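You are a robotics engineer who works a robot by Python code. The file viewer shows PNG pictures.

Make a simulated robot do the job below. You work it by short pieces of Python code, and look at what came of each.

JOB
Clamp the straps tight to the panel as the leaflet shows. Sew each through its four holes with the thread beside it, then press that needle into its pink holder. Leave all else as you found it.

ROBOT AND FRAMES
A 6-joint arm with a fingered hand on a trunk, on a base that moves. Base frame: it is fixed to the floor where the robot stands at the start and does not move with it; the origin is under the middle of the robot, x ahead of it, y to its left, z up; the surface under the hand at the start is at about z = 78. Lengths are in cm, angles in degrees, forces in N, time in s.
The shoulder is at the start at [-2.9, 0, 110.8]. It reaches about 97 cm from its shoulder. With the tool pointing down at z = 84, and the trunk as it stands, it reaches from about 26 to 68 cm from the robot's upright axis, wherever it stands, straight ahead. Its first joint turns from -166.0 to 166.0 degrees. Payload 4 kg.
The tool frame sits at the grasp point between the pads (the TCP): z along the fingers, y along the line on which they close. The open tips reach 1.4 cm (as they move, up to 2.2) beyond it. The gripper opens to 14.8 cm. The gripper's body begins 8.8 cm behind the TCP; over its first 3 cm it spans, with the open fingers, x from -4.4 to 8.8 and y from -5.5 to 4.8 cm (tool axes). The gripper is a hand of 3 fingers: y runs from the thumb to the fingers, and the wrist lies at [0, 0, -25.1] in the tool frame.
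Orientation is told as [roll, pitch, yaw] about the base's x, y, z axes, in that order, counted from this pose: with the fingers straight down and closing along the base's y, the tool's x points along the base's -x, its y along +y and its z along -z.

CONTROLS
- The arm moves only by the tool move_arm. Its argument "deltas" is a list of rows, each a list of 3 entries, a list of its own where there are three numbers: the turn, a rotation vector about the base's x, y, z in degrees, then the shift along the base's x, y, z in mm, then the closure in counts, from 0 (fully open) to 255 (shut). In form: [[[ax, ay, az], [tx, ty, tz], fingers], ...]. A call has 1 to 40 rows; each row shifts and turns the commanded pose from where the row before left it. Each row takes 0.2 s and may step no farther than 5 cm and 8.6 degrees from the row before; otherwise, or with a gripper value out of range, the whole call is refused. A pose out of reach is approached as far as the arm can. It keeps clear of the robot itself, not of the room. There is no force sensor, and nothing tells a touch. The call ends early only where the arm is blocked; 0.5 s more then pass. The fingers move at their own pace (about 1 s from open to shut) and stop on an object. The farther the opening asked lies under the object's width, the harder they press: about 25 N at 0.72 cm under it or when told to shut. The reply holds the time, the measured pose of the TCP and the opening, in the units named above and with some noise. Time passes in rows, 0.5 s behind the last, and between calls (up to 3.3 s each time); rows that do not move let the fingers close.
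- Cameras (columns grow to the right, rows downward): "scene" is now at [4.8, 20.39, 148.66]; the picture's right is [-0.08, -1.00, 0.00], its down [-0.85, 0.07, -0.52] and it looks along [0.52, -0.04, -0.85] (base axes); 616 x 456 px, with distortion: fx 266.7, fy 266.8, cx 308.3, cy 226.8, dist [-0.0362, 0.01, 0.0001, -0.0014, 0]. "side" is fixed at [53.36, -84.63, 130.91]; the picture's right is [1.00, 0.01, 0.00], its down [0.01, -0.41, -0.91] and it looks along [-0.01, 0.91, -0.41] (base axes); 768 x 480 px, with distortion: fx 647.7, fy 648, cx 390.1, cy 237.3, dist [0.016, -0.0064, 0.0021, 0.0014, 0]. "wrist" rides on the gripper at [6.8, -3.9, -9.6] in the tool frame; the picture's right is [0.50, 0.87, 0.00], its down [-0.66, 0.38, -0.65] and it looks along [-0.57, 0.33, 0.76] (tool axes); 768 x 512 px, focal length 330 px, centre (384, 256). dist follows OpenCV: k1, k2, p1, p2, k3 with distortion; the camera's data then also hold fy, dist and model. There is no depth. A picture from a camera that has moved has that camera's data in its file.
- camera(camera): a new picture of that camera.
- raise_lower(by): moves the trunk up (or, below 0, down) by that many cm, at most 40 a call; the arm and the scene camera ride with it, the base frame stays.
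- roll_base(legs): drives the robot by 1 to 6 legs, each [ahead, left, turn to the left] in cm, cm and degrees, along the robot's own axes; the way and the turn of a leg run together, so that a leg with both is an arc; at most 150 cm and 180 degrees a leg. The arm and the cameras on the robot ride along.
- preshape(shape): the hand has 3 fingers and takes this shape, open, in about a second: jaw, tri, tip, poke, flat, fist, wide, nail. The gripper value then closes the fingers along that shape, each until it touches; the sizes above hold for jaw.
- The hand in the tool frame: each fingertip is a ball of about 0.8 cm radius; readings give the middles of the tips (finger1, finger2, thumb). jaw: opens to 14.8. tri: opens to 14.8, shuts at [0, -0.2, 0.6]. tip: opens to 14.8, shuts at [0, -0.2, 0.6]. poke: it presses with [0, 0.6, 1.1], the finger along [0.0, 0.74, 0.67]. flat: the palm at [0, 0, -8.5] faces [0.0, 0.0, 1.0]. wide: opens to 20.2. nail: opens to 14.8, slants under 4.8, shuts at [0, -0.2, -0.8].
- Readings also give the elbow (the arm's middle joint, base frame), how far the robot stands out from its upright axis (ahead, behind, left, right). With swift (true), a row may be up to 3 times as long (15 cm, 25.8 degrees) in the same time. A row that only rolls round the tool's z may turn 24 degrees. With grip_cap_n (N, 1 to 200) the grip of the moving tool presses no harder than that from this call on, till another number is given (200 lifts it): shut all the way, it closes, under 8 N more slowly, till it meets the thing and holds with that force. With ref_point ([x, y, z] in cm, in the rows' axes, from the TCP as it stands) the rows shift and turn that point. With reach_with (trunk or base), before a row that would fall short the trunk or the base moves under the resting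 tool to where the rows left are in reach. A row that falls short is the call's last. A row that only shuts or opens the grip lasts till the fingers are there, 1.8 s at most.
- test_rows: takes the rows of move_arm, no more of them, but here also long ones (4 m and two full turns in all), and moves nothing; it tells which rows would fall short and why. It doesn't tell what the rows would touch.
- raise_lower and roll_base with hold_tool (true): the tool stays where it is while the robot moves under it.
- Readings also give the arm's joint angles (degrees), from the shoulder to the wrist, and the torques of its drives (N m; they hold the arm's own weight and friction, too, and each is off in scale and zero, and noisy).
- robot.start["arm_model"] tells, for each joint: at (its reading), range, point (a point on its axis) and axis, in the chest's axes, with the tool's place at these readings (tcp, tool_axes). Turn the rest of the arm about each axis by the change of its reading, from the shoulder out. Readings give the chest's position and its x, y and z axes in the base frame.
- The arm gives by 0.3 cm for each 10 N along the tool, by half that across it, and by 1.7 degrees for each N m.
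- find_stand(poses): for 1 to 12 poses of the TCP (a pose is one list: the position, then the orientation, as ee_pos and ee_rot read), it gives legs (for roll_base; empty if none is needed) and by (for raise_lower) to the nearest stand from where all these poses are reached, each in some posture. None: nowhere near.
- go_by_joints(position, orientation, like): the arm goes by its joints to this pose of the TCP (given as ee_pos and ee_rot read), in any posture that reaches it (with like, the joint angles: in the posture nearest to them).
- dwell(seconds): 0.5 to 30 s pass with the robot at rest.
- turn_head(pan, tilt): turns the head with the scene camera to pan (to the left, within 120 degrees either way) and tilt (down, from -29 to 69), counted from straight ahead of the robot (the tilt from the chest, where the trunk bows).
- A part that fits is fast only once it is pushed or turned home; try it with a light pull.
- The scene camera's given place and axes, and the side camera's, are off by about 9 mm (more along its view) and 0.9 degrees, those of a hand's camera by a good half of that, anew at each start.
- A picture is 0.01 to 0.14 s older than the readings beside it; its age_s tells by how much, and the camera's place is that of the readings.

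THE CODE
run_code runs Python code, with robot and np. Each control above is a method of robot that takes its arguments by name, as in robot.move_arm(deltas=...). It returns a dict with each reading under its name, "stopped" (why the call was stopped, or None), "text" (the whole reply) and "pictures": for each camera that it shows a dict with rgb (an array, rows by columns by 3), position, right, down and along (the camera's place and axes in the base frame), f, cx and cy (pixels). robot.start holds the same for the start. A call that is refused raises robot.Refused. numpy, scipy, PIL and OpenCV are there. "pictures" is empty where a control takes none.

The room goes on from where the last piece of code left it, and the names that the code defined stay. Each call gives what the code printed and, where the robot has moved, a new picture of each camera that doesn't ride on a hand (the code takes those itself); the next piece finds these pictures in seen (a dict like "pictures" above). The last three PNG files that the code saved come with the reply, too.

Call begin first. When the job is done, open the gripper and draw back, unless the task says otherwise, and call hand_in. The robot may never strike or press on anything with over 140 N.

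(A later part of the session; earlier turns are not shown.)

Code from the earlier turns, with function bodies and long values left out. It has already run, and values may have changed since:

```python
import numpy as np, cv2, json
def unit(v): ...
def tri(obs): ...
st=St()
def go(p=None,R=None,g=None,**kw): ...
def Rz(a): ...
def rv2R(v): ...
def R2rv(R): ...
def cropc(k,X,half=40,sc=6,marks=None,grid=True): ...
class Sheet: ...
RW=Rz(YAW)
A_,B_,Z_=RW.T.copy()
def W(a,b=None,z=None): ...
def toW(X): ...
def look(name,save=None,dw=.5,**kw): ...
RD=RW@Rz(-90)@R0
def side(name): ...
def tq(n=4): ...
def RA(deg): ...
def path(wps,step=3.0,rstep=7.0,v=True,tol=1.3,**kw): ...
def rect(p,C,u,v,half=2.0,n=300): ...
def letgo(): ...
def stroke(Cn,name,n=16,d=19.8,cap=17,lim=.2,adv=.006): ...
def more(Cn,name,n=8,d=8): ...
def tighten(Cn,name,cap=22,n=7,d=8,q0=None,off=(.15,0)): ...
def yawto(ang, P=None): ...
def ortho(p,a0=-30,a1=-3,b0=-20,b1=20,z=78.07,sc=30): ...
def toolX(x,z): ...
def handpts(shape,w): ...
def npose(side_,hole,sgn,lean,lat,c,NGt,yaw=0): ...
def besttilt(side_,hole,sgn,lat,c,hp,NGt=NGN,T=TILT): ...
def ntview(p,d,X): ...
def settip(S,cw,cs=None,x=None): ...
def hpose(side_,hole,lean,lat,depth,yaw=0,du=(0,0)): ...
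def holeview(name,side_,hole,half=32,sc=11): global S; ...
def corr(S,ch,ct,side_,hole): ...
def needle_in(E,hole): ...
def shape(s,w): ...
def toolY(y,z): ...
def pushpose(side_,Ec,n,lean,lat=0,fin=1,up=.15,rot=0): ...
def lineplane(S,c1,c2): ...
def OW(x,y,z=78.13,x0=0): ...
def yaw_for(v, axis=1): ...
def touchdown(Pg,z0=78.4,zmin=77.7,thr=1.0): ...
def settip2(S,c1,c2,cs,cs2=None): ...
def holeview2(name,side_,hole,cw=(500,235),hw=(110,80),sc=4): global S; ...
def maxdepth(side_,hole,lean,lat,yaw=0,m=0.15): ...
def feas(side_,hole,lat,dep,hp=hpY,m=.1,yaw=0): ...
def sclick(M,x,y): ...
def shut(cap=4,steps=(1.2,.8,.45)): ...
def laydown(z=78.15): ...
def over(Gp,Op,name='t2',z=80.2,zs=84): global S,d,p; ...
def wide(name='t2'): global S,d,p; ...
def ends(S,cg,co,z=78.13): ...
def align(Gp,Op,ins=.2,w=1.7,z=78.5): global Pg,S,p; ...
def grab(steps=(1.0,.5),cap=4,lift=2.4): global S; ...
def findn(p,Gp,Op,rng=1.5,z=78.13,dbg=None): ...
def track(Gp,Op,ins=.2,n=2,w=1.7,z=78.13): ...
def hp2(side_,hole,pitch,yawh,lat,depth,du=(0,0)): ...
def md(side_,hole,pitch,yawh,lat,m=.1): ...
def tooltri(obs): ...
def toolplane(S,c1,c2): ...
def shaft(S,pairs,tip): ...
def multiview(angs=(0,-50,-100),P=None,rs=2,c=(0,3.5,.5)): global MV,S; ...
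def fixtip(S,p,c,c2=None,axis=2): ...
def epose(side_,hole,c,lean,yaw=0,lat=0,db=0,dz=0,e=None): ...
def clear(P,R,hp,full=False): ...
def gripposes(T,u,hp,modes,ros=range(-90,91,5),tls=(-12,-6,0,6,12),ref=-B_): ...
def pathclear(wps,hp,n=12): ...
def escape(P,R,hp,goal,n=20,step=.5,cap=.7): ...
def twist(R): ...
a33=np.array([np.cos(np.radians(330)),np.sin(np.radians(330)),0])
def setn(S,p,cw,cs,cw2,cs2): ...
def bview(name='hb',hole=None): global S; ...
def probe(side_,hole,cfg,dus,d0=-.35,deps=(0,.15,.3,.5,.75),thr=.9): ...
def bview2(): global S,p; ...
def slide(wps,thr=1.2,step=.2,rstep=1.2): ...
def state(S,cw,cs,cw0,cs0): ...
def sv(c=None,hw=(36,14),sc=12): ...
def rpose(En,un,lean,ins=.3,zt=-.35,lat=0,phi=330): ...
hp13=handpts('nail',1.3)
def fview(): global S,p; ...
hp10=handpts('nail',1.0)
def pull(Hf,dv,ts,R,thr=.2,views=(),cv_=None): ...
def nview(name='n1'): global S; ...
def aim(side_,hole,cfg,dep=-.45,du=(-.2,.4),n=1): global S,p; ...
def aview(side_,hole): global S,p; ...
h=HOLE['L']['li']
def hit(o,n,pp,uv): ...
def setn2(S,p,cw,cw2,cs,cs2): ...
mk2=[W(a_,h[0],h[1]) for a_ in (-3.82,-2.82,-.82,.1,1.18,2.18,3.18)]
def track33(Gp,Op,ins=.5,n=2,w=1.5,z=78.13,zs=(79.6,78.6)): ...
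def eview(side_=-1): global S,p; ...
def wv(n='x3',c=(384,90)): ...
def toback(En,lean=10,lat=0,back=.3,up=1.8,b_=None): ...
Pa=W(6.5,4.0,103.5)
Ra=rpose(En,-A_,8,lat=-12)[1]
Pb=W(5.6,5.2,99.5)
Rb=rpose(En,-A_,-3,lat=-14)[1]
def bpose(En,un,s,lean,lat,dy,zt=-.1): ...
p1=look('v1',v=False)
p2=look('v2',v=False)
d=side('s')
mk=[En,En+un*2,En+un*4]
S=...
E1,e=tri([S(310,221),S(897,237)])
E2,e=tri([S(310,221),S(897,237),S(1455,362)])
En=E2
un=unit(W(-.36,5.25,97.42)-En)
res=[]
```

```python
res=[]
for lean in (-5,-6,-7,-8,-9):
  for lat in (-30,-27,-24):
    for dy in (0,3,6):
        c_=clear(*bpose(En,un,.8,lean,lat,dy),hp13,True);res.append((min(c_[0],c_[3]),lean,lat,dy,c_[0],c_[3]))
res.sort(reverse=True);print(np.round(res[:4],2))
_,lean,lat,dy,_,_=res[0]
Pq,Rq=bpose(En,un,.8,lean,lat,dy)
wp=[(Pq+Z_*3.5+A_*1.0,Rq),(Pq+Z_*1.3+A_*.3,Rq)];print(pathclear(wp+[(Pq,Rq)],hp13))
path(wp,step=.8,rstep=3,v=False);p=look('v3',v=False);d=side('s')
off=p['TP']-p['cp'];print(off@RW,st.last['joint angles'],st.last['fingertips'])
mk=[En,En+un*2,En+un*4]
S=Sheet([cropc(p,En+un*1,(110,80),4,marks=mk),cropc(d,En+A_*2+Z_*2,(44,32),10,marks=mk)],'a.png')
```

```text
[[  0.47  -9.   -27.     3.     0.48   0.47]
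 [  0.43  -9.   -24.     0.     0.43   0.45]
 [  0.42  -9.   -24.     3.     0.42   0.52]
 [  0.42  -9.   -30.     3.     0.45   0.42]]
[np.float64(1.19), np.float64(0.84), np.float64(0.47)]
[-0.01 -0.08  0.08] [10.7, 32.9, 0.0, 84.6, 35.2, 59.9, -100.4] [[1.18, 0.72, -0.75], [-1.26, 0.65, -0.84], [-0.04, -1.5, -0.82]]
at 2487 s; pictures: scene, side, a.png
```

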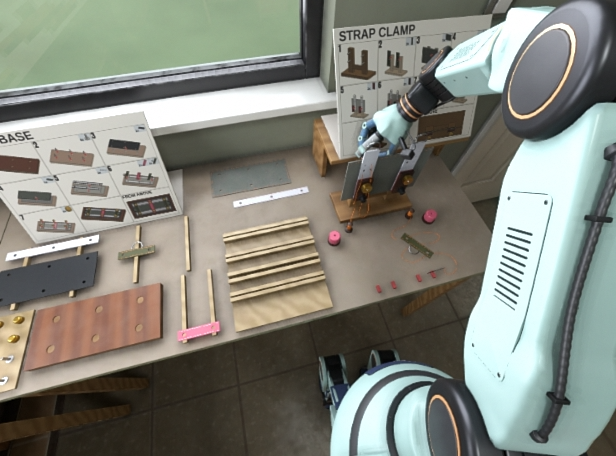

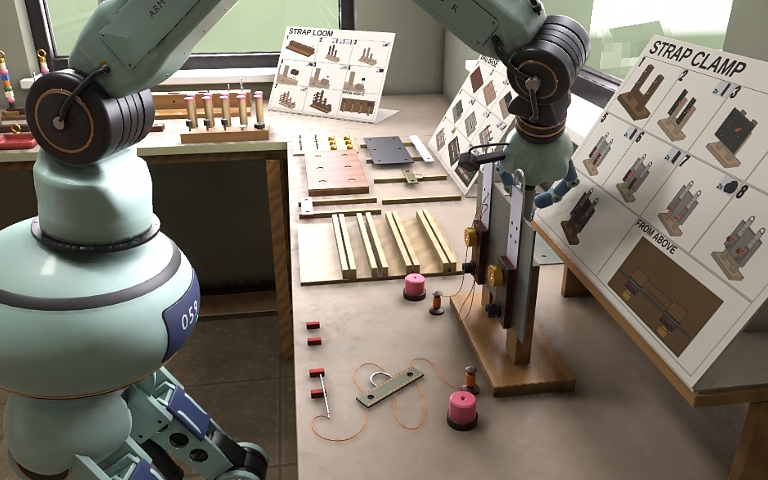

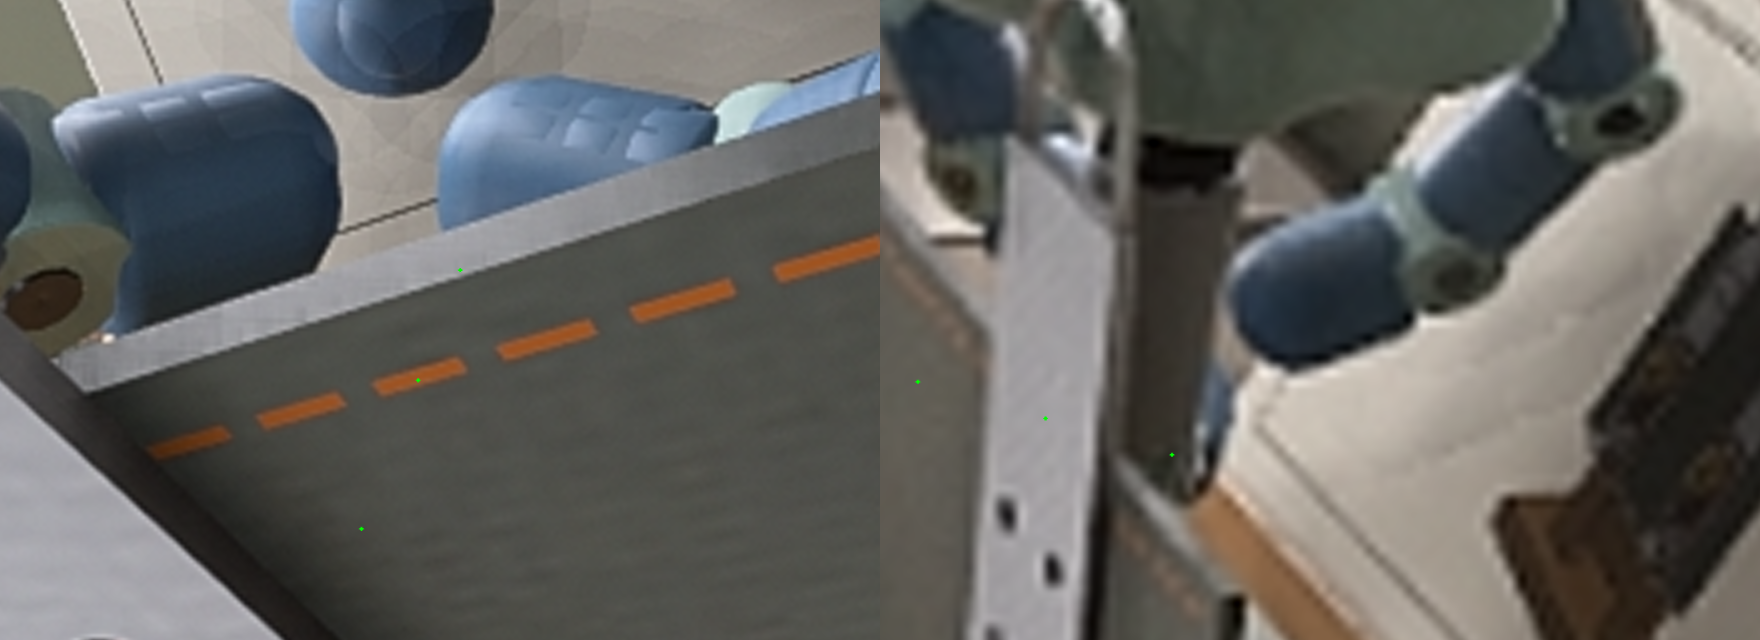

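```python
ok=slide([(Pq-off-Rq[:,2]*.9,Rq),(Pq-off,Rq)],thr=1.5,step=.2)
if ok:
    shut(5,(.5,));t=tq(1);print(t,st.last['fingertips'])
p=look('v3',v=False);d=side('s')
S=Sheet([cropc(p,W(-.8,*h),(110,80),4,marks=mk),cropc(d,W(1.5,h[0],96),(44,32),10,marks=mk)],'a.png')
```

```text
F6 [-0.2, -0.1, -0.2, -0.1, -0.2, -0.3]
0.01 [[0.55, 0.39, -0.78], [-0.55, 0.38, -0.61], [0.05, -0.74, -0.71]]
[  0.64 -16.42   0.11  -8.24  -0.06   0.14  -0.1 ] [[0.55, 0.39, -0.78], [-0.55, 0.38, -0.61], [0.05, -0.74, -0.71]]
at 2495 s; pictures: scene, side, a.png
```

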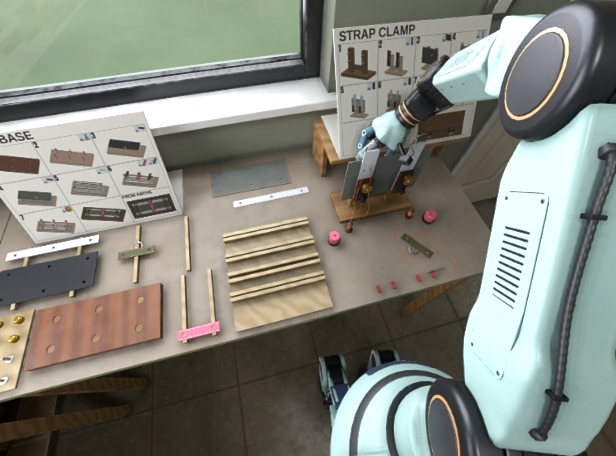

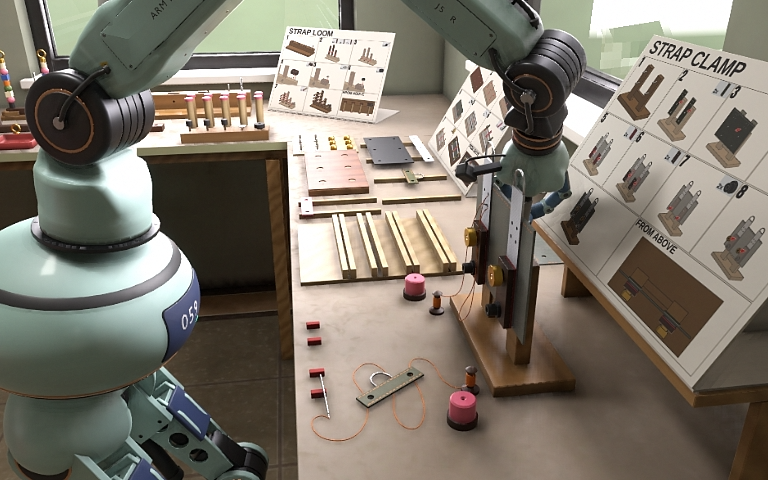

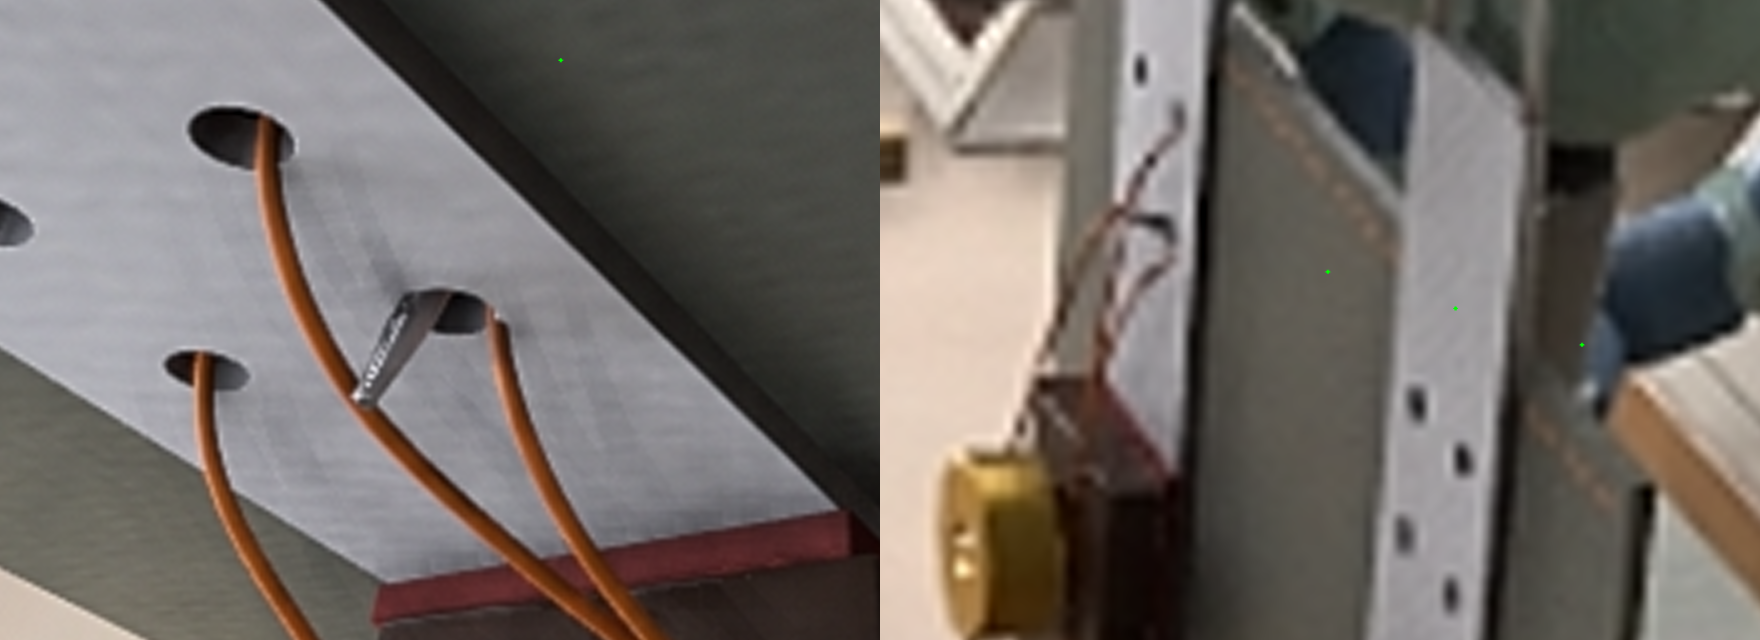

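```python
pin=a33*.45+[0,0,-.1];X0=st.p+st.R@pin
ok=slide([(st.p+un*.25+Z_*.6,st.R)],thr=2,step=.2)
p=look('v3',v=False);d=side('s');print(st.last['fingertips'])
S=Sheet([cropc(p,W(-.8,*h),(110,80),4,marks=mk),cropc(d,W(1.5,h[0],96),(44,32),10,marks=mk)],'a.png')
```

```text
F6 [0.4, 0.6]
[[0.69, 0.42, -0.62], [-0.55, 0.38, -0.61], [0.05, -0.74, -0.71]]
at 2498 s; pictures: scene, side, a.png
```

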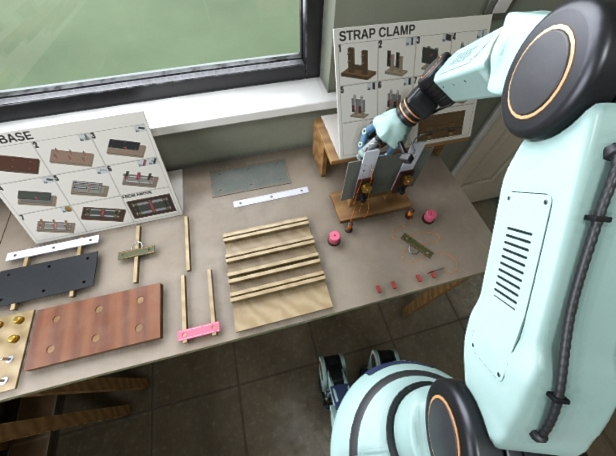

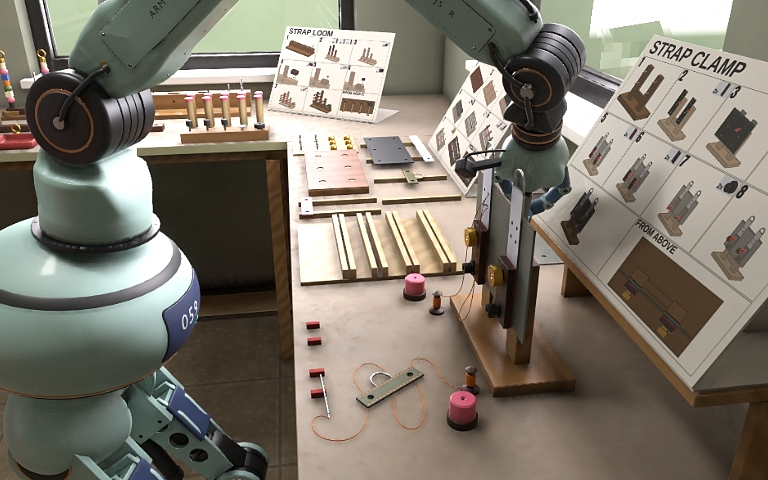

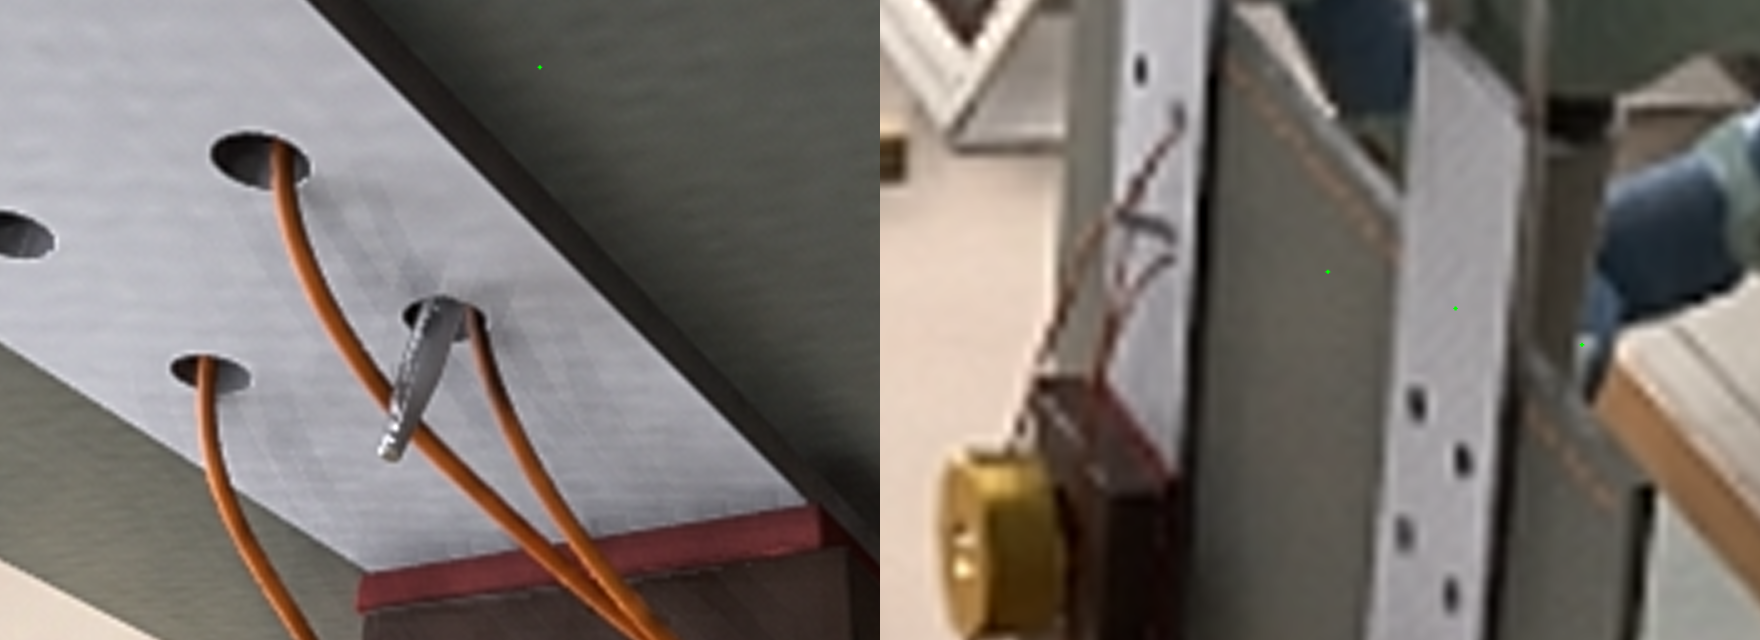

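```python
print(toW(st.p+st.R@pin))
wp=[epose(1,h,4.2,-7,62,-24,-.1,-.7,pin),epose(1,h,4.15,-3,61,-17,0,-.1,pin),epose(1,h,4.2,0,60,-8,0,0,pin),epose(1,h,4.3,1,60,0,0,0,pin)]
print(pathclear(wp,hp10))
ok=slide(wp,thr=2.5,step=.2,rstep=1.2)
p=look('v3',v=False);d=side('s');print(st.last['fingertips'])
S=Sheet([cropc(p,(384,150),(176,128),2.5,marks=mk2),cropc(d,W(1.5,h[0],97),(44,32),10,marks=mk2)],'a.png')
```

```text
[ 4.3   5.11 96.39]
[np.float64(-1.45), np.float64(-0.8), np.float64(-0.89), np.float64(-0.92)]
STOP force [-0.3, -0.4, -0.8, -0.5, 1.4, 4.5] [-1.23  0.44 -0.42  3.68 -0.21  1.13 -0.13]
[[0.54, 0.26, -0.83], [-0.4, 0.31, -0.81], [-0.02, -0.71, -0.8]]
at 2505 s; pictures: scene, side, a.png
```

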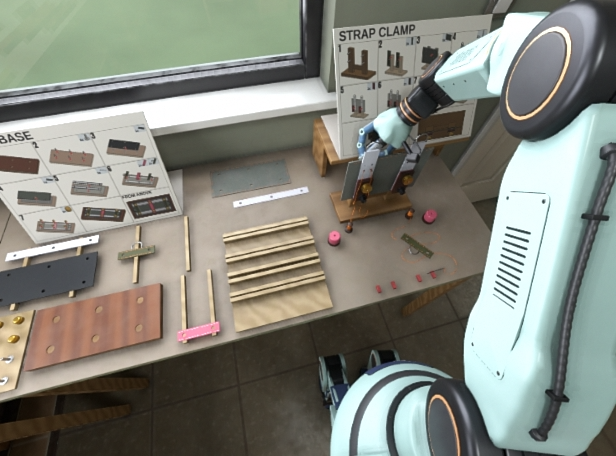

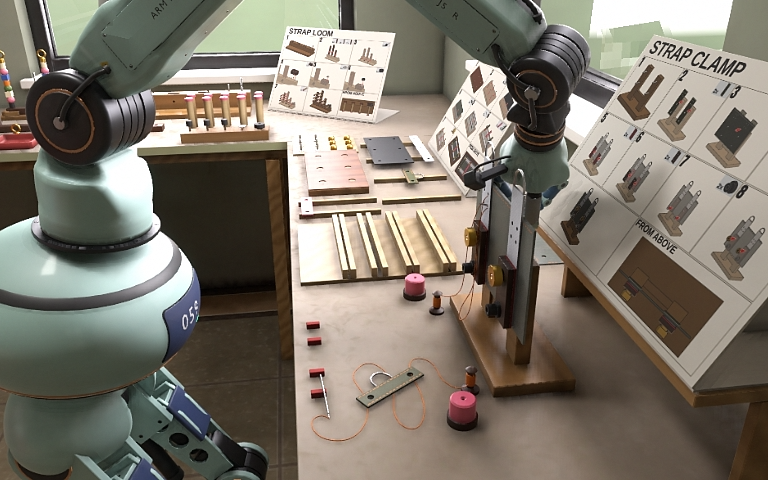

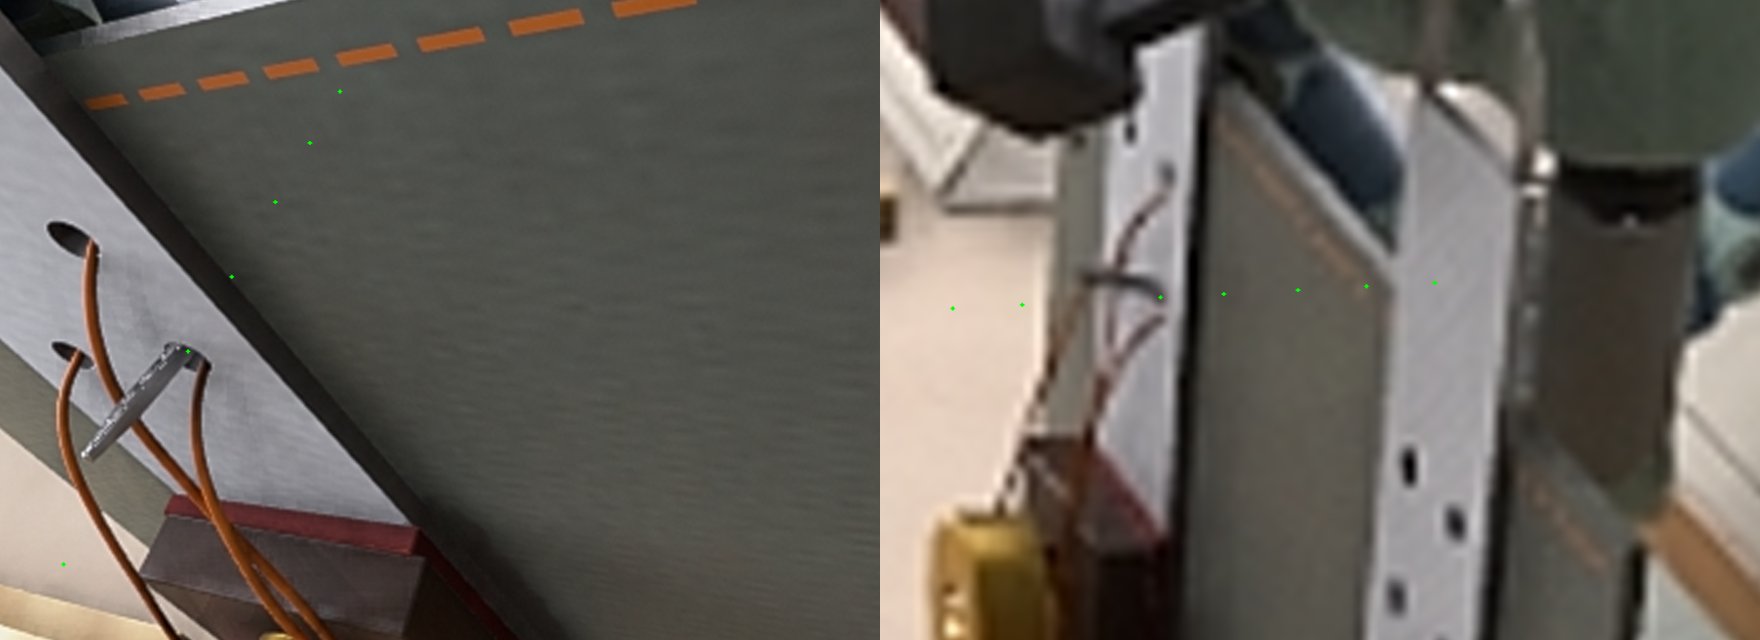

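```python
print(clear(st.p,st.R,hp10,True))
Xp=st.p+st.R@pin;go(Xp-Rq@pin,Rq,step=.2,rstep=1.5,v=False);print(tq(1))
wp=[epose(1,h,4.2,-7,-118,-24,-.1,-.7,pin),epose(1,h,4.15,-3,-119,-17,0,-.1,pin),epose(1,h,4.2,1,-120,-8,0,0,pin),epose(1,h,4.3,2,-120,0,0,0,pin)]
print(pathclear(wp,hp10),np.degrees(np.linalg.norm(R2rv(wp[0][1]@st.R.T))))
```

```text
(np.float64(-0.6), array([ 4.73,  2.73, -4.02,  0.92]), array([ -0.52,  -0.2 , -11.5 ,  11.5 ,  84.  , 101.  ]), np.float64(1.56), array([-4.73,  2.73, -4.02,  0.92]))
[  0.46 -16.8    0.37  -8.68   0.09   0.17  -0.1 ]
[np.float64(0.53), np.float64(0.41), np.float64(0.53), np.float64(0.39)] 3.628178540198665
at 2511 s; pictures: scene, side
```

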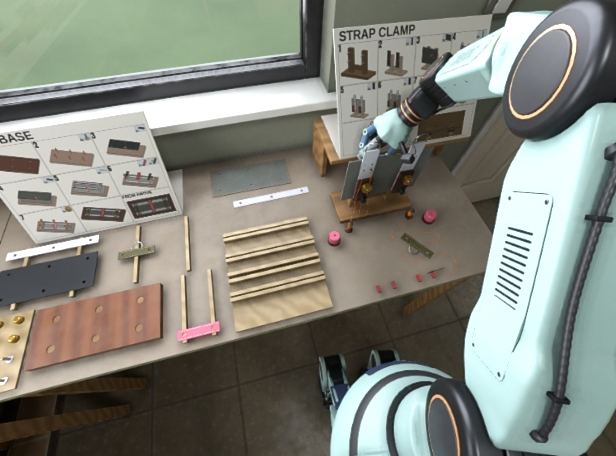

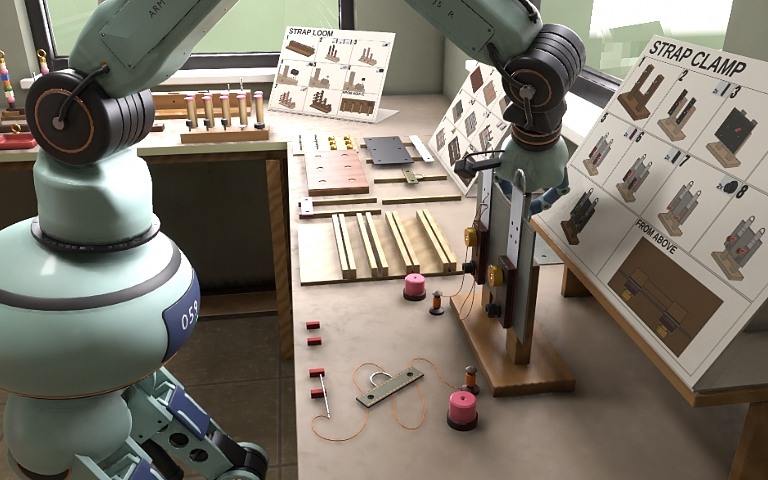

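```python
ok=slide(wp,thr=2.5,step=.2,rstep=1.2)
p=look('v3',v=False);d=side('s');print(st.last['fingertips'])
S=Sheet([cropc(p,(384,150),(176,128),2.5,marks=mk2),cropc(d,W(1.5,h[0],97),(44,32),10,marks=mk2)],'a.png')
```

```text
F6 [0.0, -0.1, -0.4, -0.6, -0.0, -0.6, -0.7, -0.4, -0.7, -0.8, -0.8, -0.4, -0.8, -0.8, -0.5]
[[0.54, 0.42, -0.84], [-0.47, 0.17, -0.83], [0.07, -0.62, -0.82]]
at 2525 s; pictures: scene, side, a.png
```

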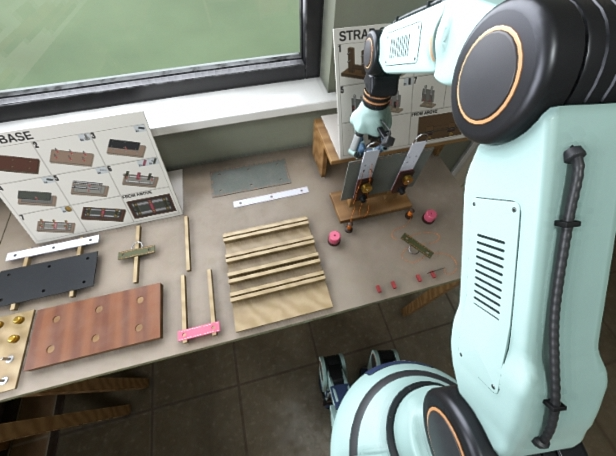

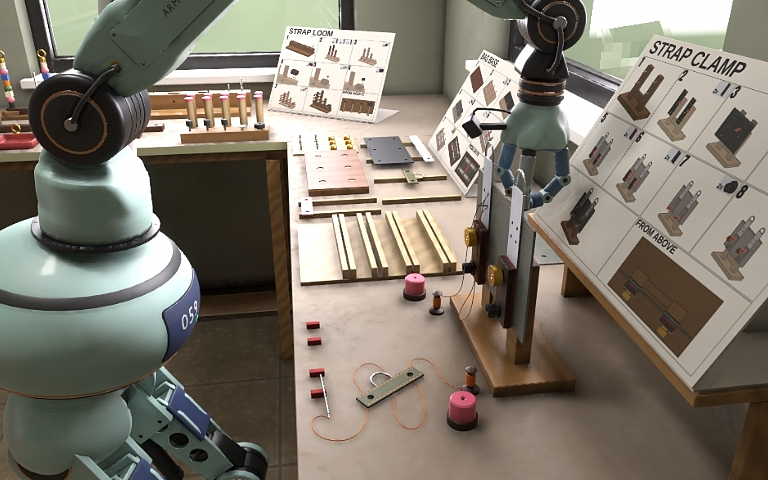

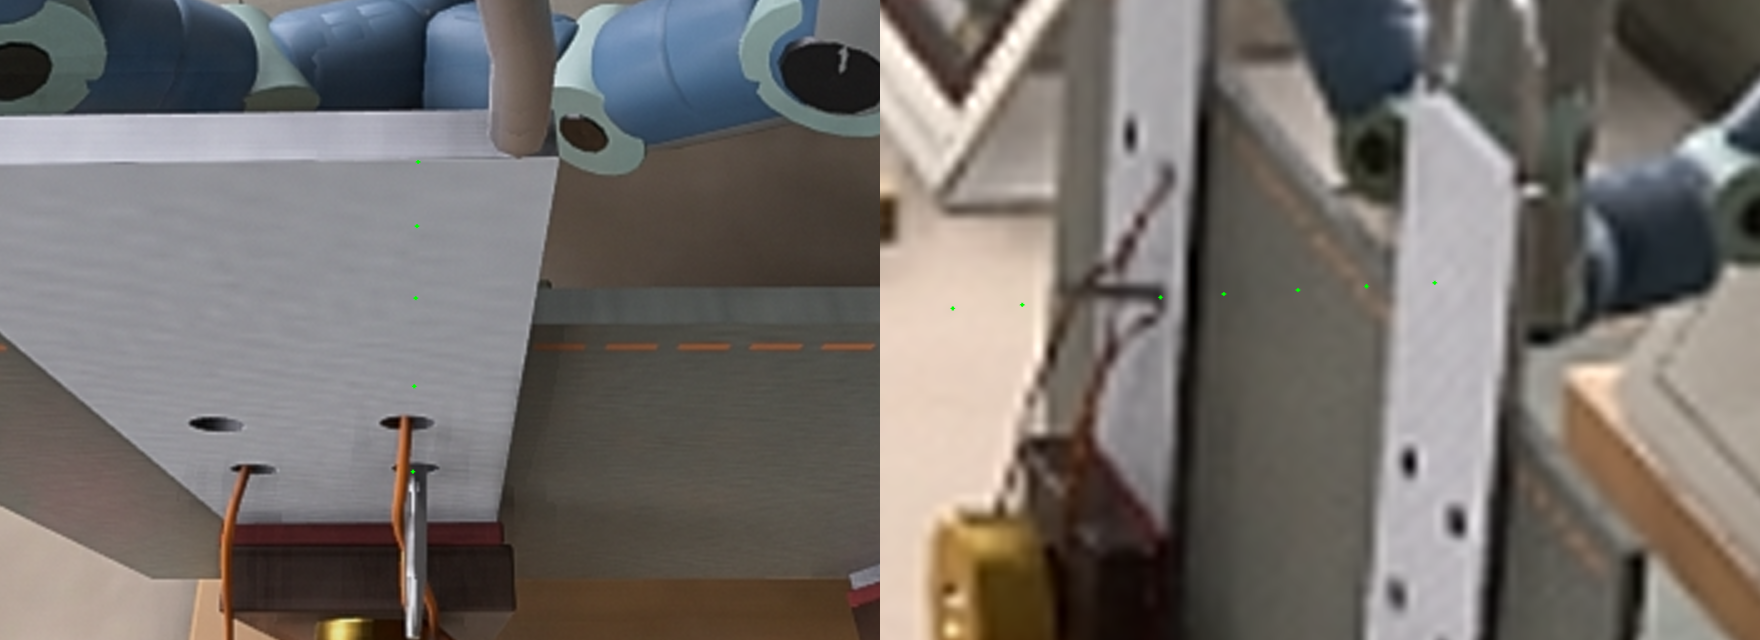

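```python
dr=st.R.T@(-A_);st.nt=pin+dr*6.42;st.ng=st.nt-dr*7.15
for pt,yh,la in ((0,0,0),(8,0,0),(12,0,0),(12,10,0),(15,0,0),(15,10,0),(15,10,10),(18,0,0)):
    print(pt,yh,la,[tuple(np.round(np.array(clear(*hp2(1,h,pt,yh,la,dep),hp10,True),dtype=object)[[0,3]].astype(float),1)) for dep in (2.1,1.5,1,.5,0,-.3)])
```

```text
0 0 0 [(np.float64(0.9), np.float64(0.4)), (np.float64(0.4), np.float64(-0.2)), (np.float64(0.0), np.float64(-0.6)), (np.float64(-0.2), np.float64(-0.9)), (np.float64(-0.4), np.float64(-0.9)), (np.float64(-0.4), np.float64(-0.9))]
8 0 0 [(np.float64(-0.2), np.float64(1.6)), (np.float64(0.2), np.float64(1.2)), (np.float64(0.7), np.float64(0.8)), (np.float64(0.6), np.float64(0.4)), (np.float64(0.3), np.float64(-0.0)), (np.float64(0.1), np.float64(-0.3))]
12 0 0 [(np.float64(-0.5), np.float64(2.3)), (np.float64(-0.2), np.float64(1.9)), (np.float64(0.2), np.float64(1.5)), (np.float64(0.6), np.float64(1.1)), (np.float64(0.8), np.float64(0.7)), (np.float64(0.6), np.float64(0.5))]
12 10 0 [(np.float64(-0.4), np.float64(2.4)), (np.float64(-0.2), np.float64(2.0)), (np.float64(0.1), np.float64(1.6)), (np.float64(0.6), np.float64(1.2)), (np.float64(0.8), np.float64(0.9)), (np.float64(0.6), np.float64(0.7))]
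15 0 0 [(np.float64(-0.5), np.float64(2.7)), (np.float64(-0.3), np.float64(2.2)), (np.float64(-0.1), np.float64(1.9)), (np.float64(0.2), np.float64(1.5)), (np.float64(0.7), np.float64(1.2)), (np.float64(0.9), np.float64(1.0))]
15 10 0 [(np.float64(-0.4), np.float64(2.8)), (np.float64(-0.3), np.float64(2.4)), (np.float64(-0.1), np.float64(2.0)), (np.float64(0.2), np.float64(1.6)), (np.float64(0.6), np.float64(1.3)), (np.float64(0.9), np.float64(1.1))]
15 10 10 [(np.float64(-0.6), np.float64(2.8)), (np.float64(-0.5), np.float64(2.4)), (np.float64(-0.3), np.float64(2.0)), (np.float64(-0.0), np.float64(1.7)), (np.float64(0.4), np.float64(1.3)), (np.float64(0.7), np.float64(1.1))]
18 0 0 [(np.float64(-0.4), np.float64(3.0)), (np.float64(-0.4), np.float64(2.6)), (np.float64(-0.2), np.float64(2.3)), (np.float64(-0.0), np.float64(2.0)), (np.float64(0.3), np.float64(1.6)), (np.float64(0.6), np.float64(1.4))]
at 2525 s; pictures: none, as the robot has not moved
```

```python
wp=[hp2(1,h,pt,0,0,dep) for pt,dep in ((2,1.9),(5,1.5),(8,1.0),(10,.5),(13,0),(15,-.3),(16,-.7))]
pc=pathclear(wp,hp10,4);print(pc)
if min(pc)>.2: ok=slide(wp,thr=2.,step=.2,rstep=1.2)
p=look('v3',v=False);d=side('s');print(st.last['fingertips'],toW(st.p))
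nd=[p['TP']+p['TR']@(st.nt*t+st.ng*(1-t)) for t in (1,.8,.6,.4)]
S=Sheet([cropc(p,(384,150),(176,128),2.5,marks=nd),cropc(d,W(1.5,h[0],97),(44,32),10,marks=nd)],'a.png')
wp=[(W(7.5,7,102.5),rv2R(B_*np.radians(-8))@Rz(70)@RD),(W(6.8,11,103),Rz(95)@RD),(W(5.5,16,102),Rz(125)@RD),(W(4,20,100),Rz(148)@RD)]
print(pathclear(wp,hp10),[toW(P+R@st.nt) for P,R in wp])
```

```text
[np.float64(0.39), np.float64(0.5), np.float64(0.65), np.float64(0.69), np.float64(0.73), np.float64(0.88), np.float64(0.82)]
F6 [-0.4, -0.5, -0.5, -0.5, -0.7, -0.8, -1.0, -1.0, -1.1, -1.1, -1.2, -1.3, -0.9]
[[0.54, 0.42, -0.84], [-0.47, 0.17, -0.83], [0.07, -0.62, -0.82]] [ 7.39  5.25 99.52]
[np.float64(0.82), np.float64(1.77), np.float64(3.77), np.float64(4.53)] [array([  0.82,   5.81, 101.44]), array([  1.18,   7.06, 102.88]), array([  2.6 ,   9.78, 101.88]), array([ 3.76, 13.14, 99.88])]
at 2540 s; pictures: scene, side, a.png
```

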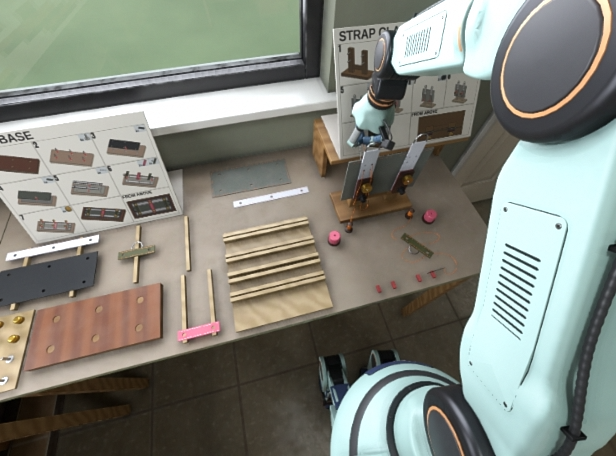

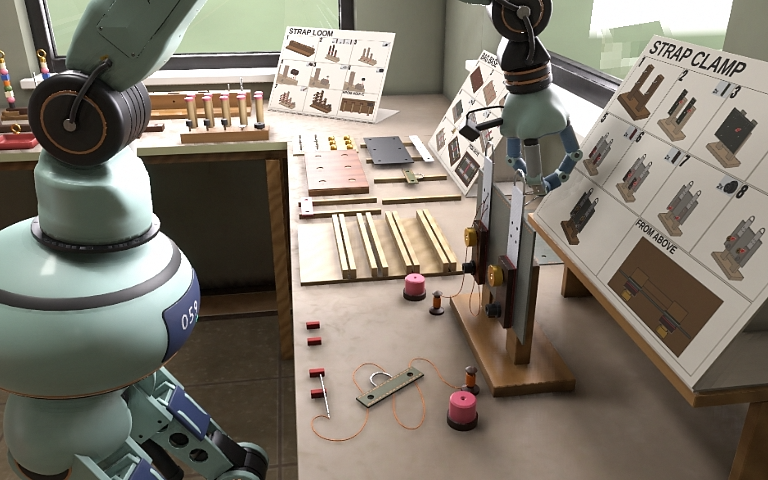

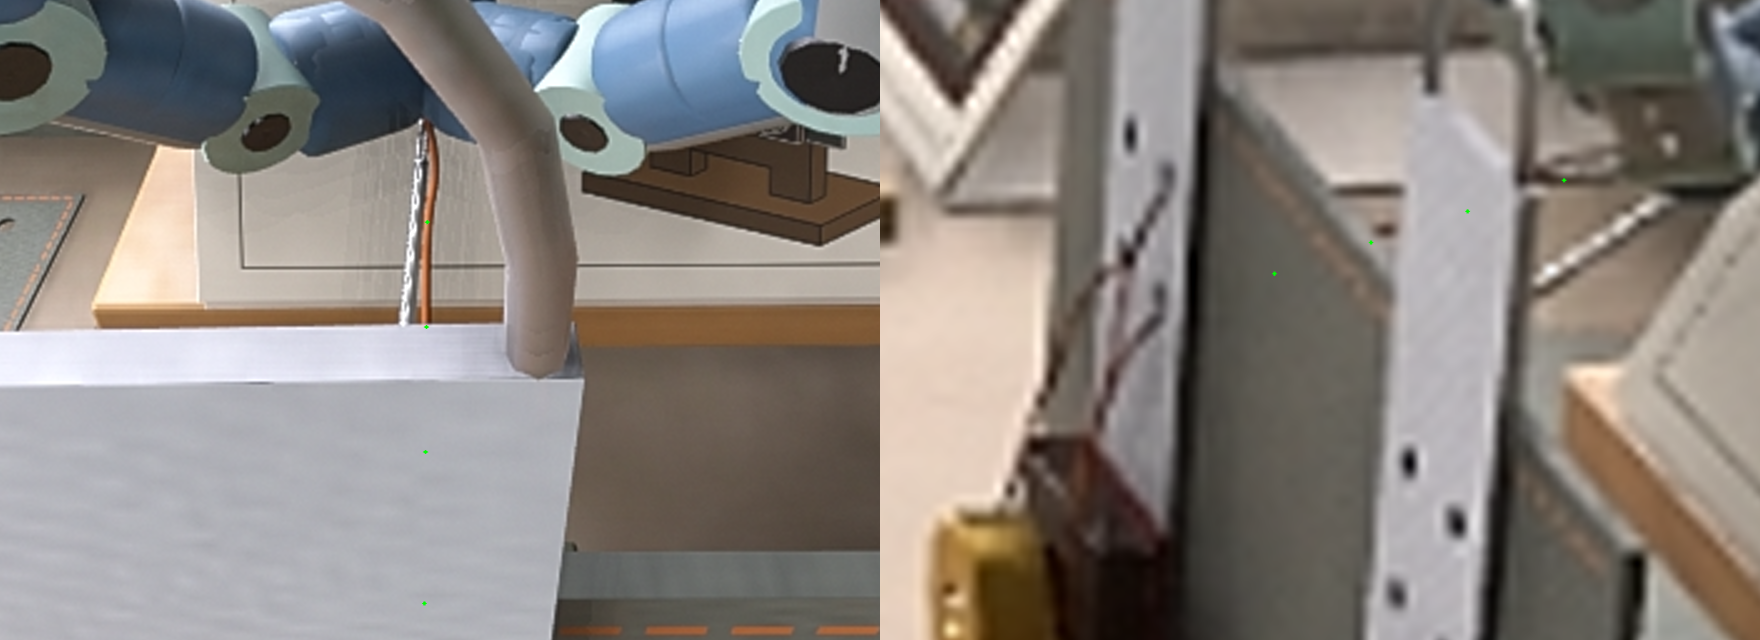

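```python
wp=[hp2(1,h,17,0,0,-1.2),(W(8.5,5.6,102),rv2R(B_*np.radians(-14))@Rz(60)@RD),(W(8.3,8,103.5),rv2R(B_*np.radians(-8))@Rz(72)@RD),(W(7.3,11.5,103.5),Rz(95)@RD),(W(5.5,16,102),Rz(125)@RD),(W(4,20,100),Rz(148)@RD)]
pc=pathclear(wp,hp10);print(pc,[toW(P+R@st.nt) for P,R in wp])
if min(pc)>.3: path(wp,step=.6,rstep=2.5,v=False)
print(st.last['fingertips'],st.last['joint angles'])
p=look('v3',v=False);d=side('s');nd=[p['TP']+p['TR']@(st.nt*t+st.ng*(1-t)) for t in (1,.8,.6,.4)]
S=Sheet([cropc(p,(384,130),(176,128),2.5,marks=nd),cropc(d,W(0,5,91),(88,64),5,marks=nd)],'a.png')
```

```text
[np.float64(0.62), np.float64(0.62), np.float64(1.05), np.float64(1.58), np.float64(3.95), np.float64(4.53)] [array([ 1.23,  5.25, 97.91]), array([  1.87,   5.6 , 100.22]), array([  1.67,   6.57, 102.44]), array([  1.68,   7.56, 103.38]), array([  2.6 ,   9.78, 101.88]), array([ 3.76, 13.14, 99.88])]
[[0.54, 0.42, -0.84], [-0.47, 0.17, -0.83], [0.07, -0.62, -0.82]] [-16.8, 28.2, 0.0, 82.9, -2.6, 60.9, -139.8]
at 2554 s; pictures: scene, side, a.png
```

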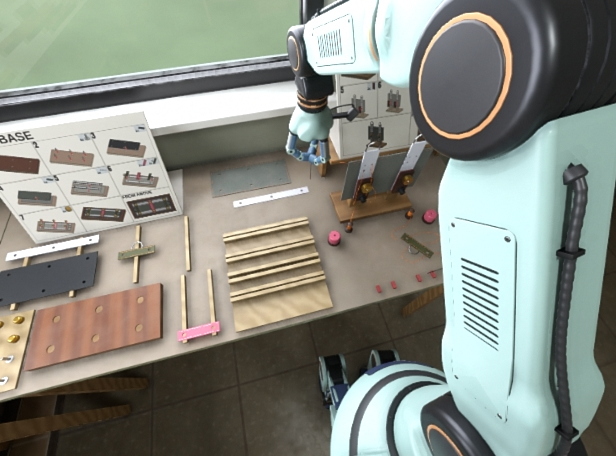

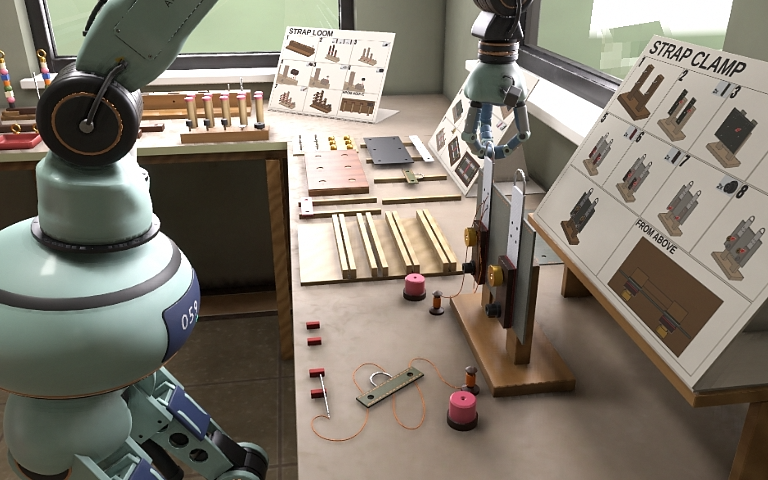

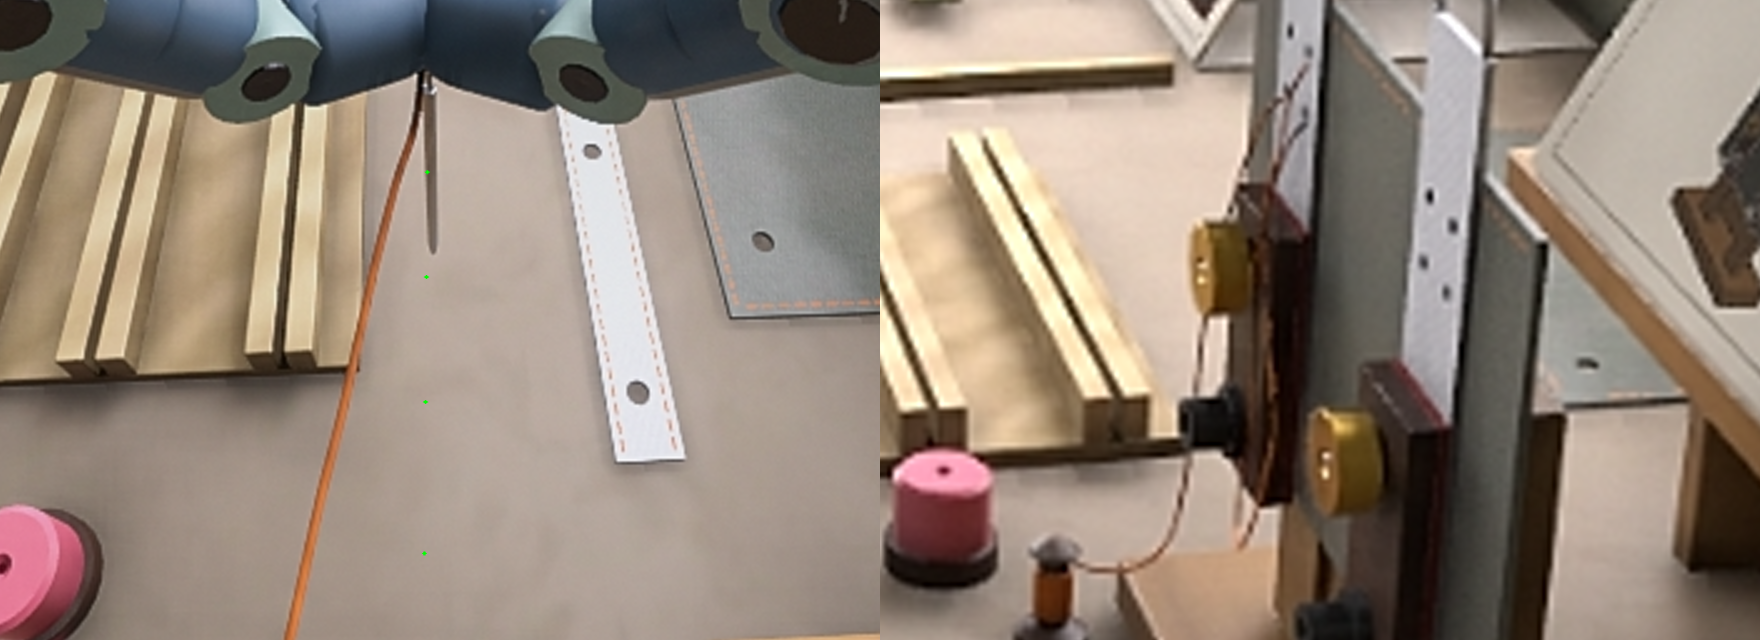

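```python
Rb_=Rz(148)@RD;Hb=W(2.5,0,99.5)
fr=pull(Hb,B_,[24,29,34,38,41,43,45],Rb_,thr=.2,views=(29,34,38,41,43,45),cv_=W(-2,6,91))
S=Sheet(fr,'a.png',4)
```

```text
24 [0.04 0.09] | 29 [0.06 0.02] | 34 [ 0.05 -0.04] | 38 [0.04 0.01] | 41 [ 0.05 -0.08] | 43 [ 0.01 -0.09] | 45 [0.05 0.  ] |
at 2568 s; pictures: scene, side, a.png
```

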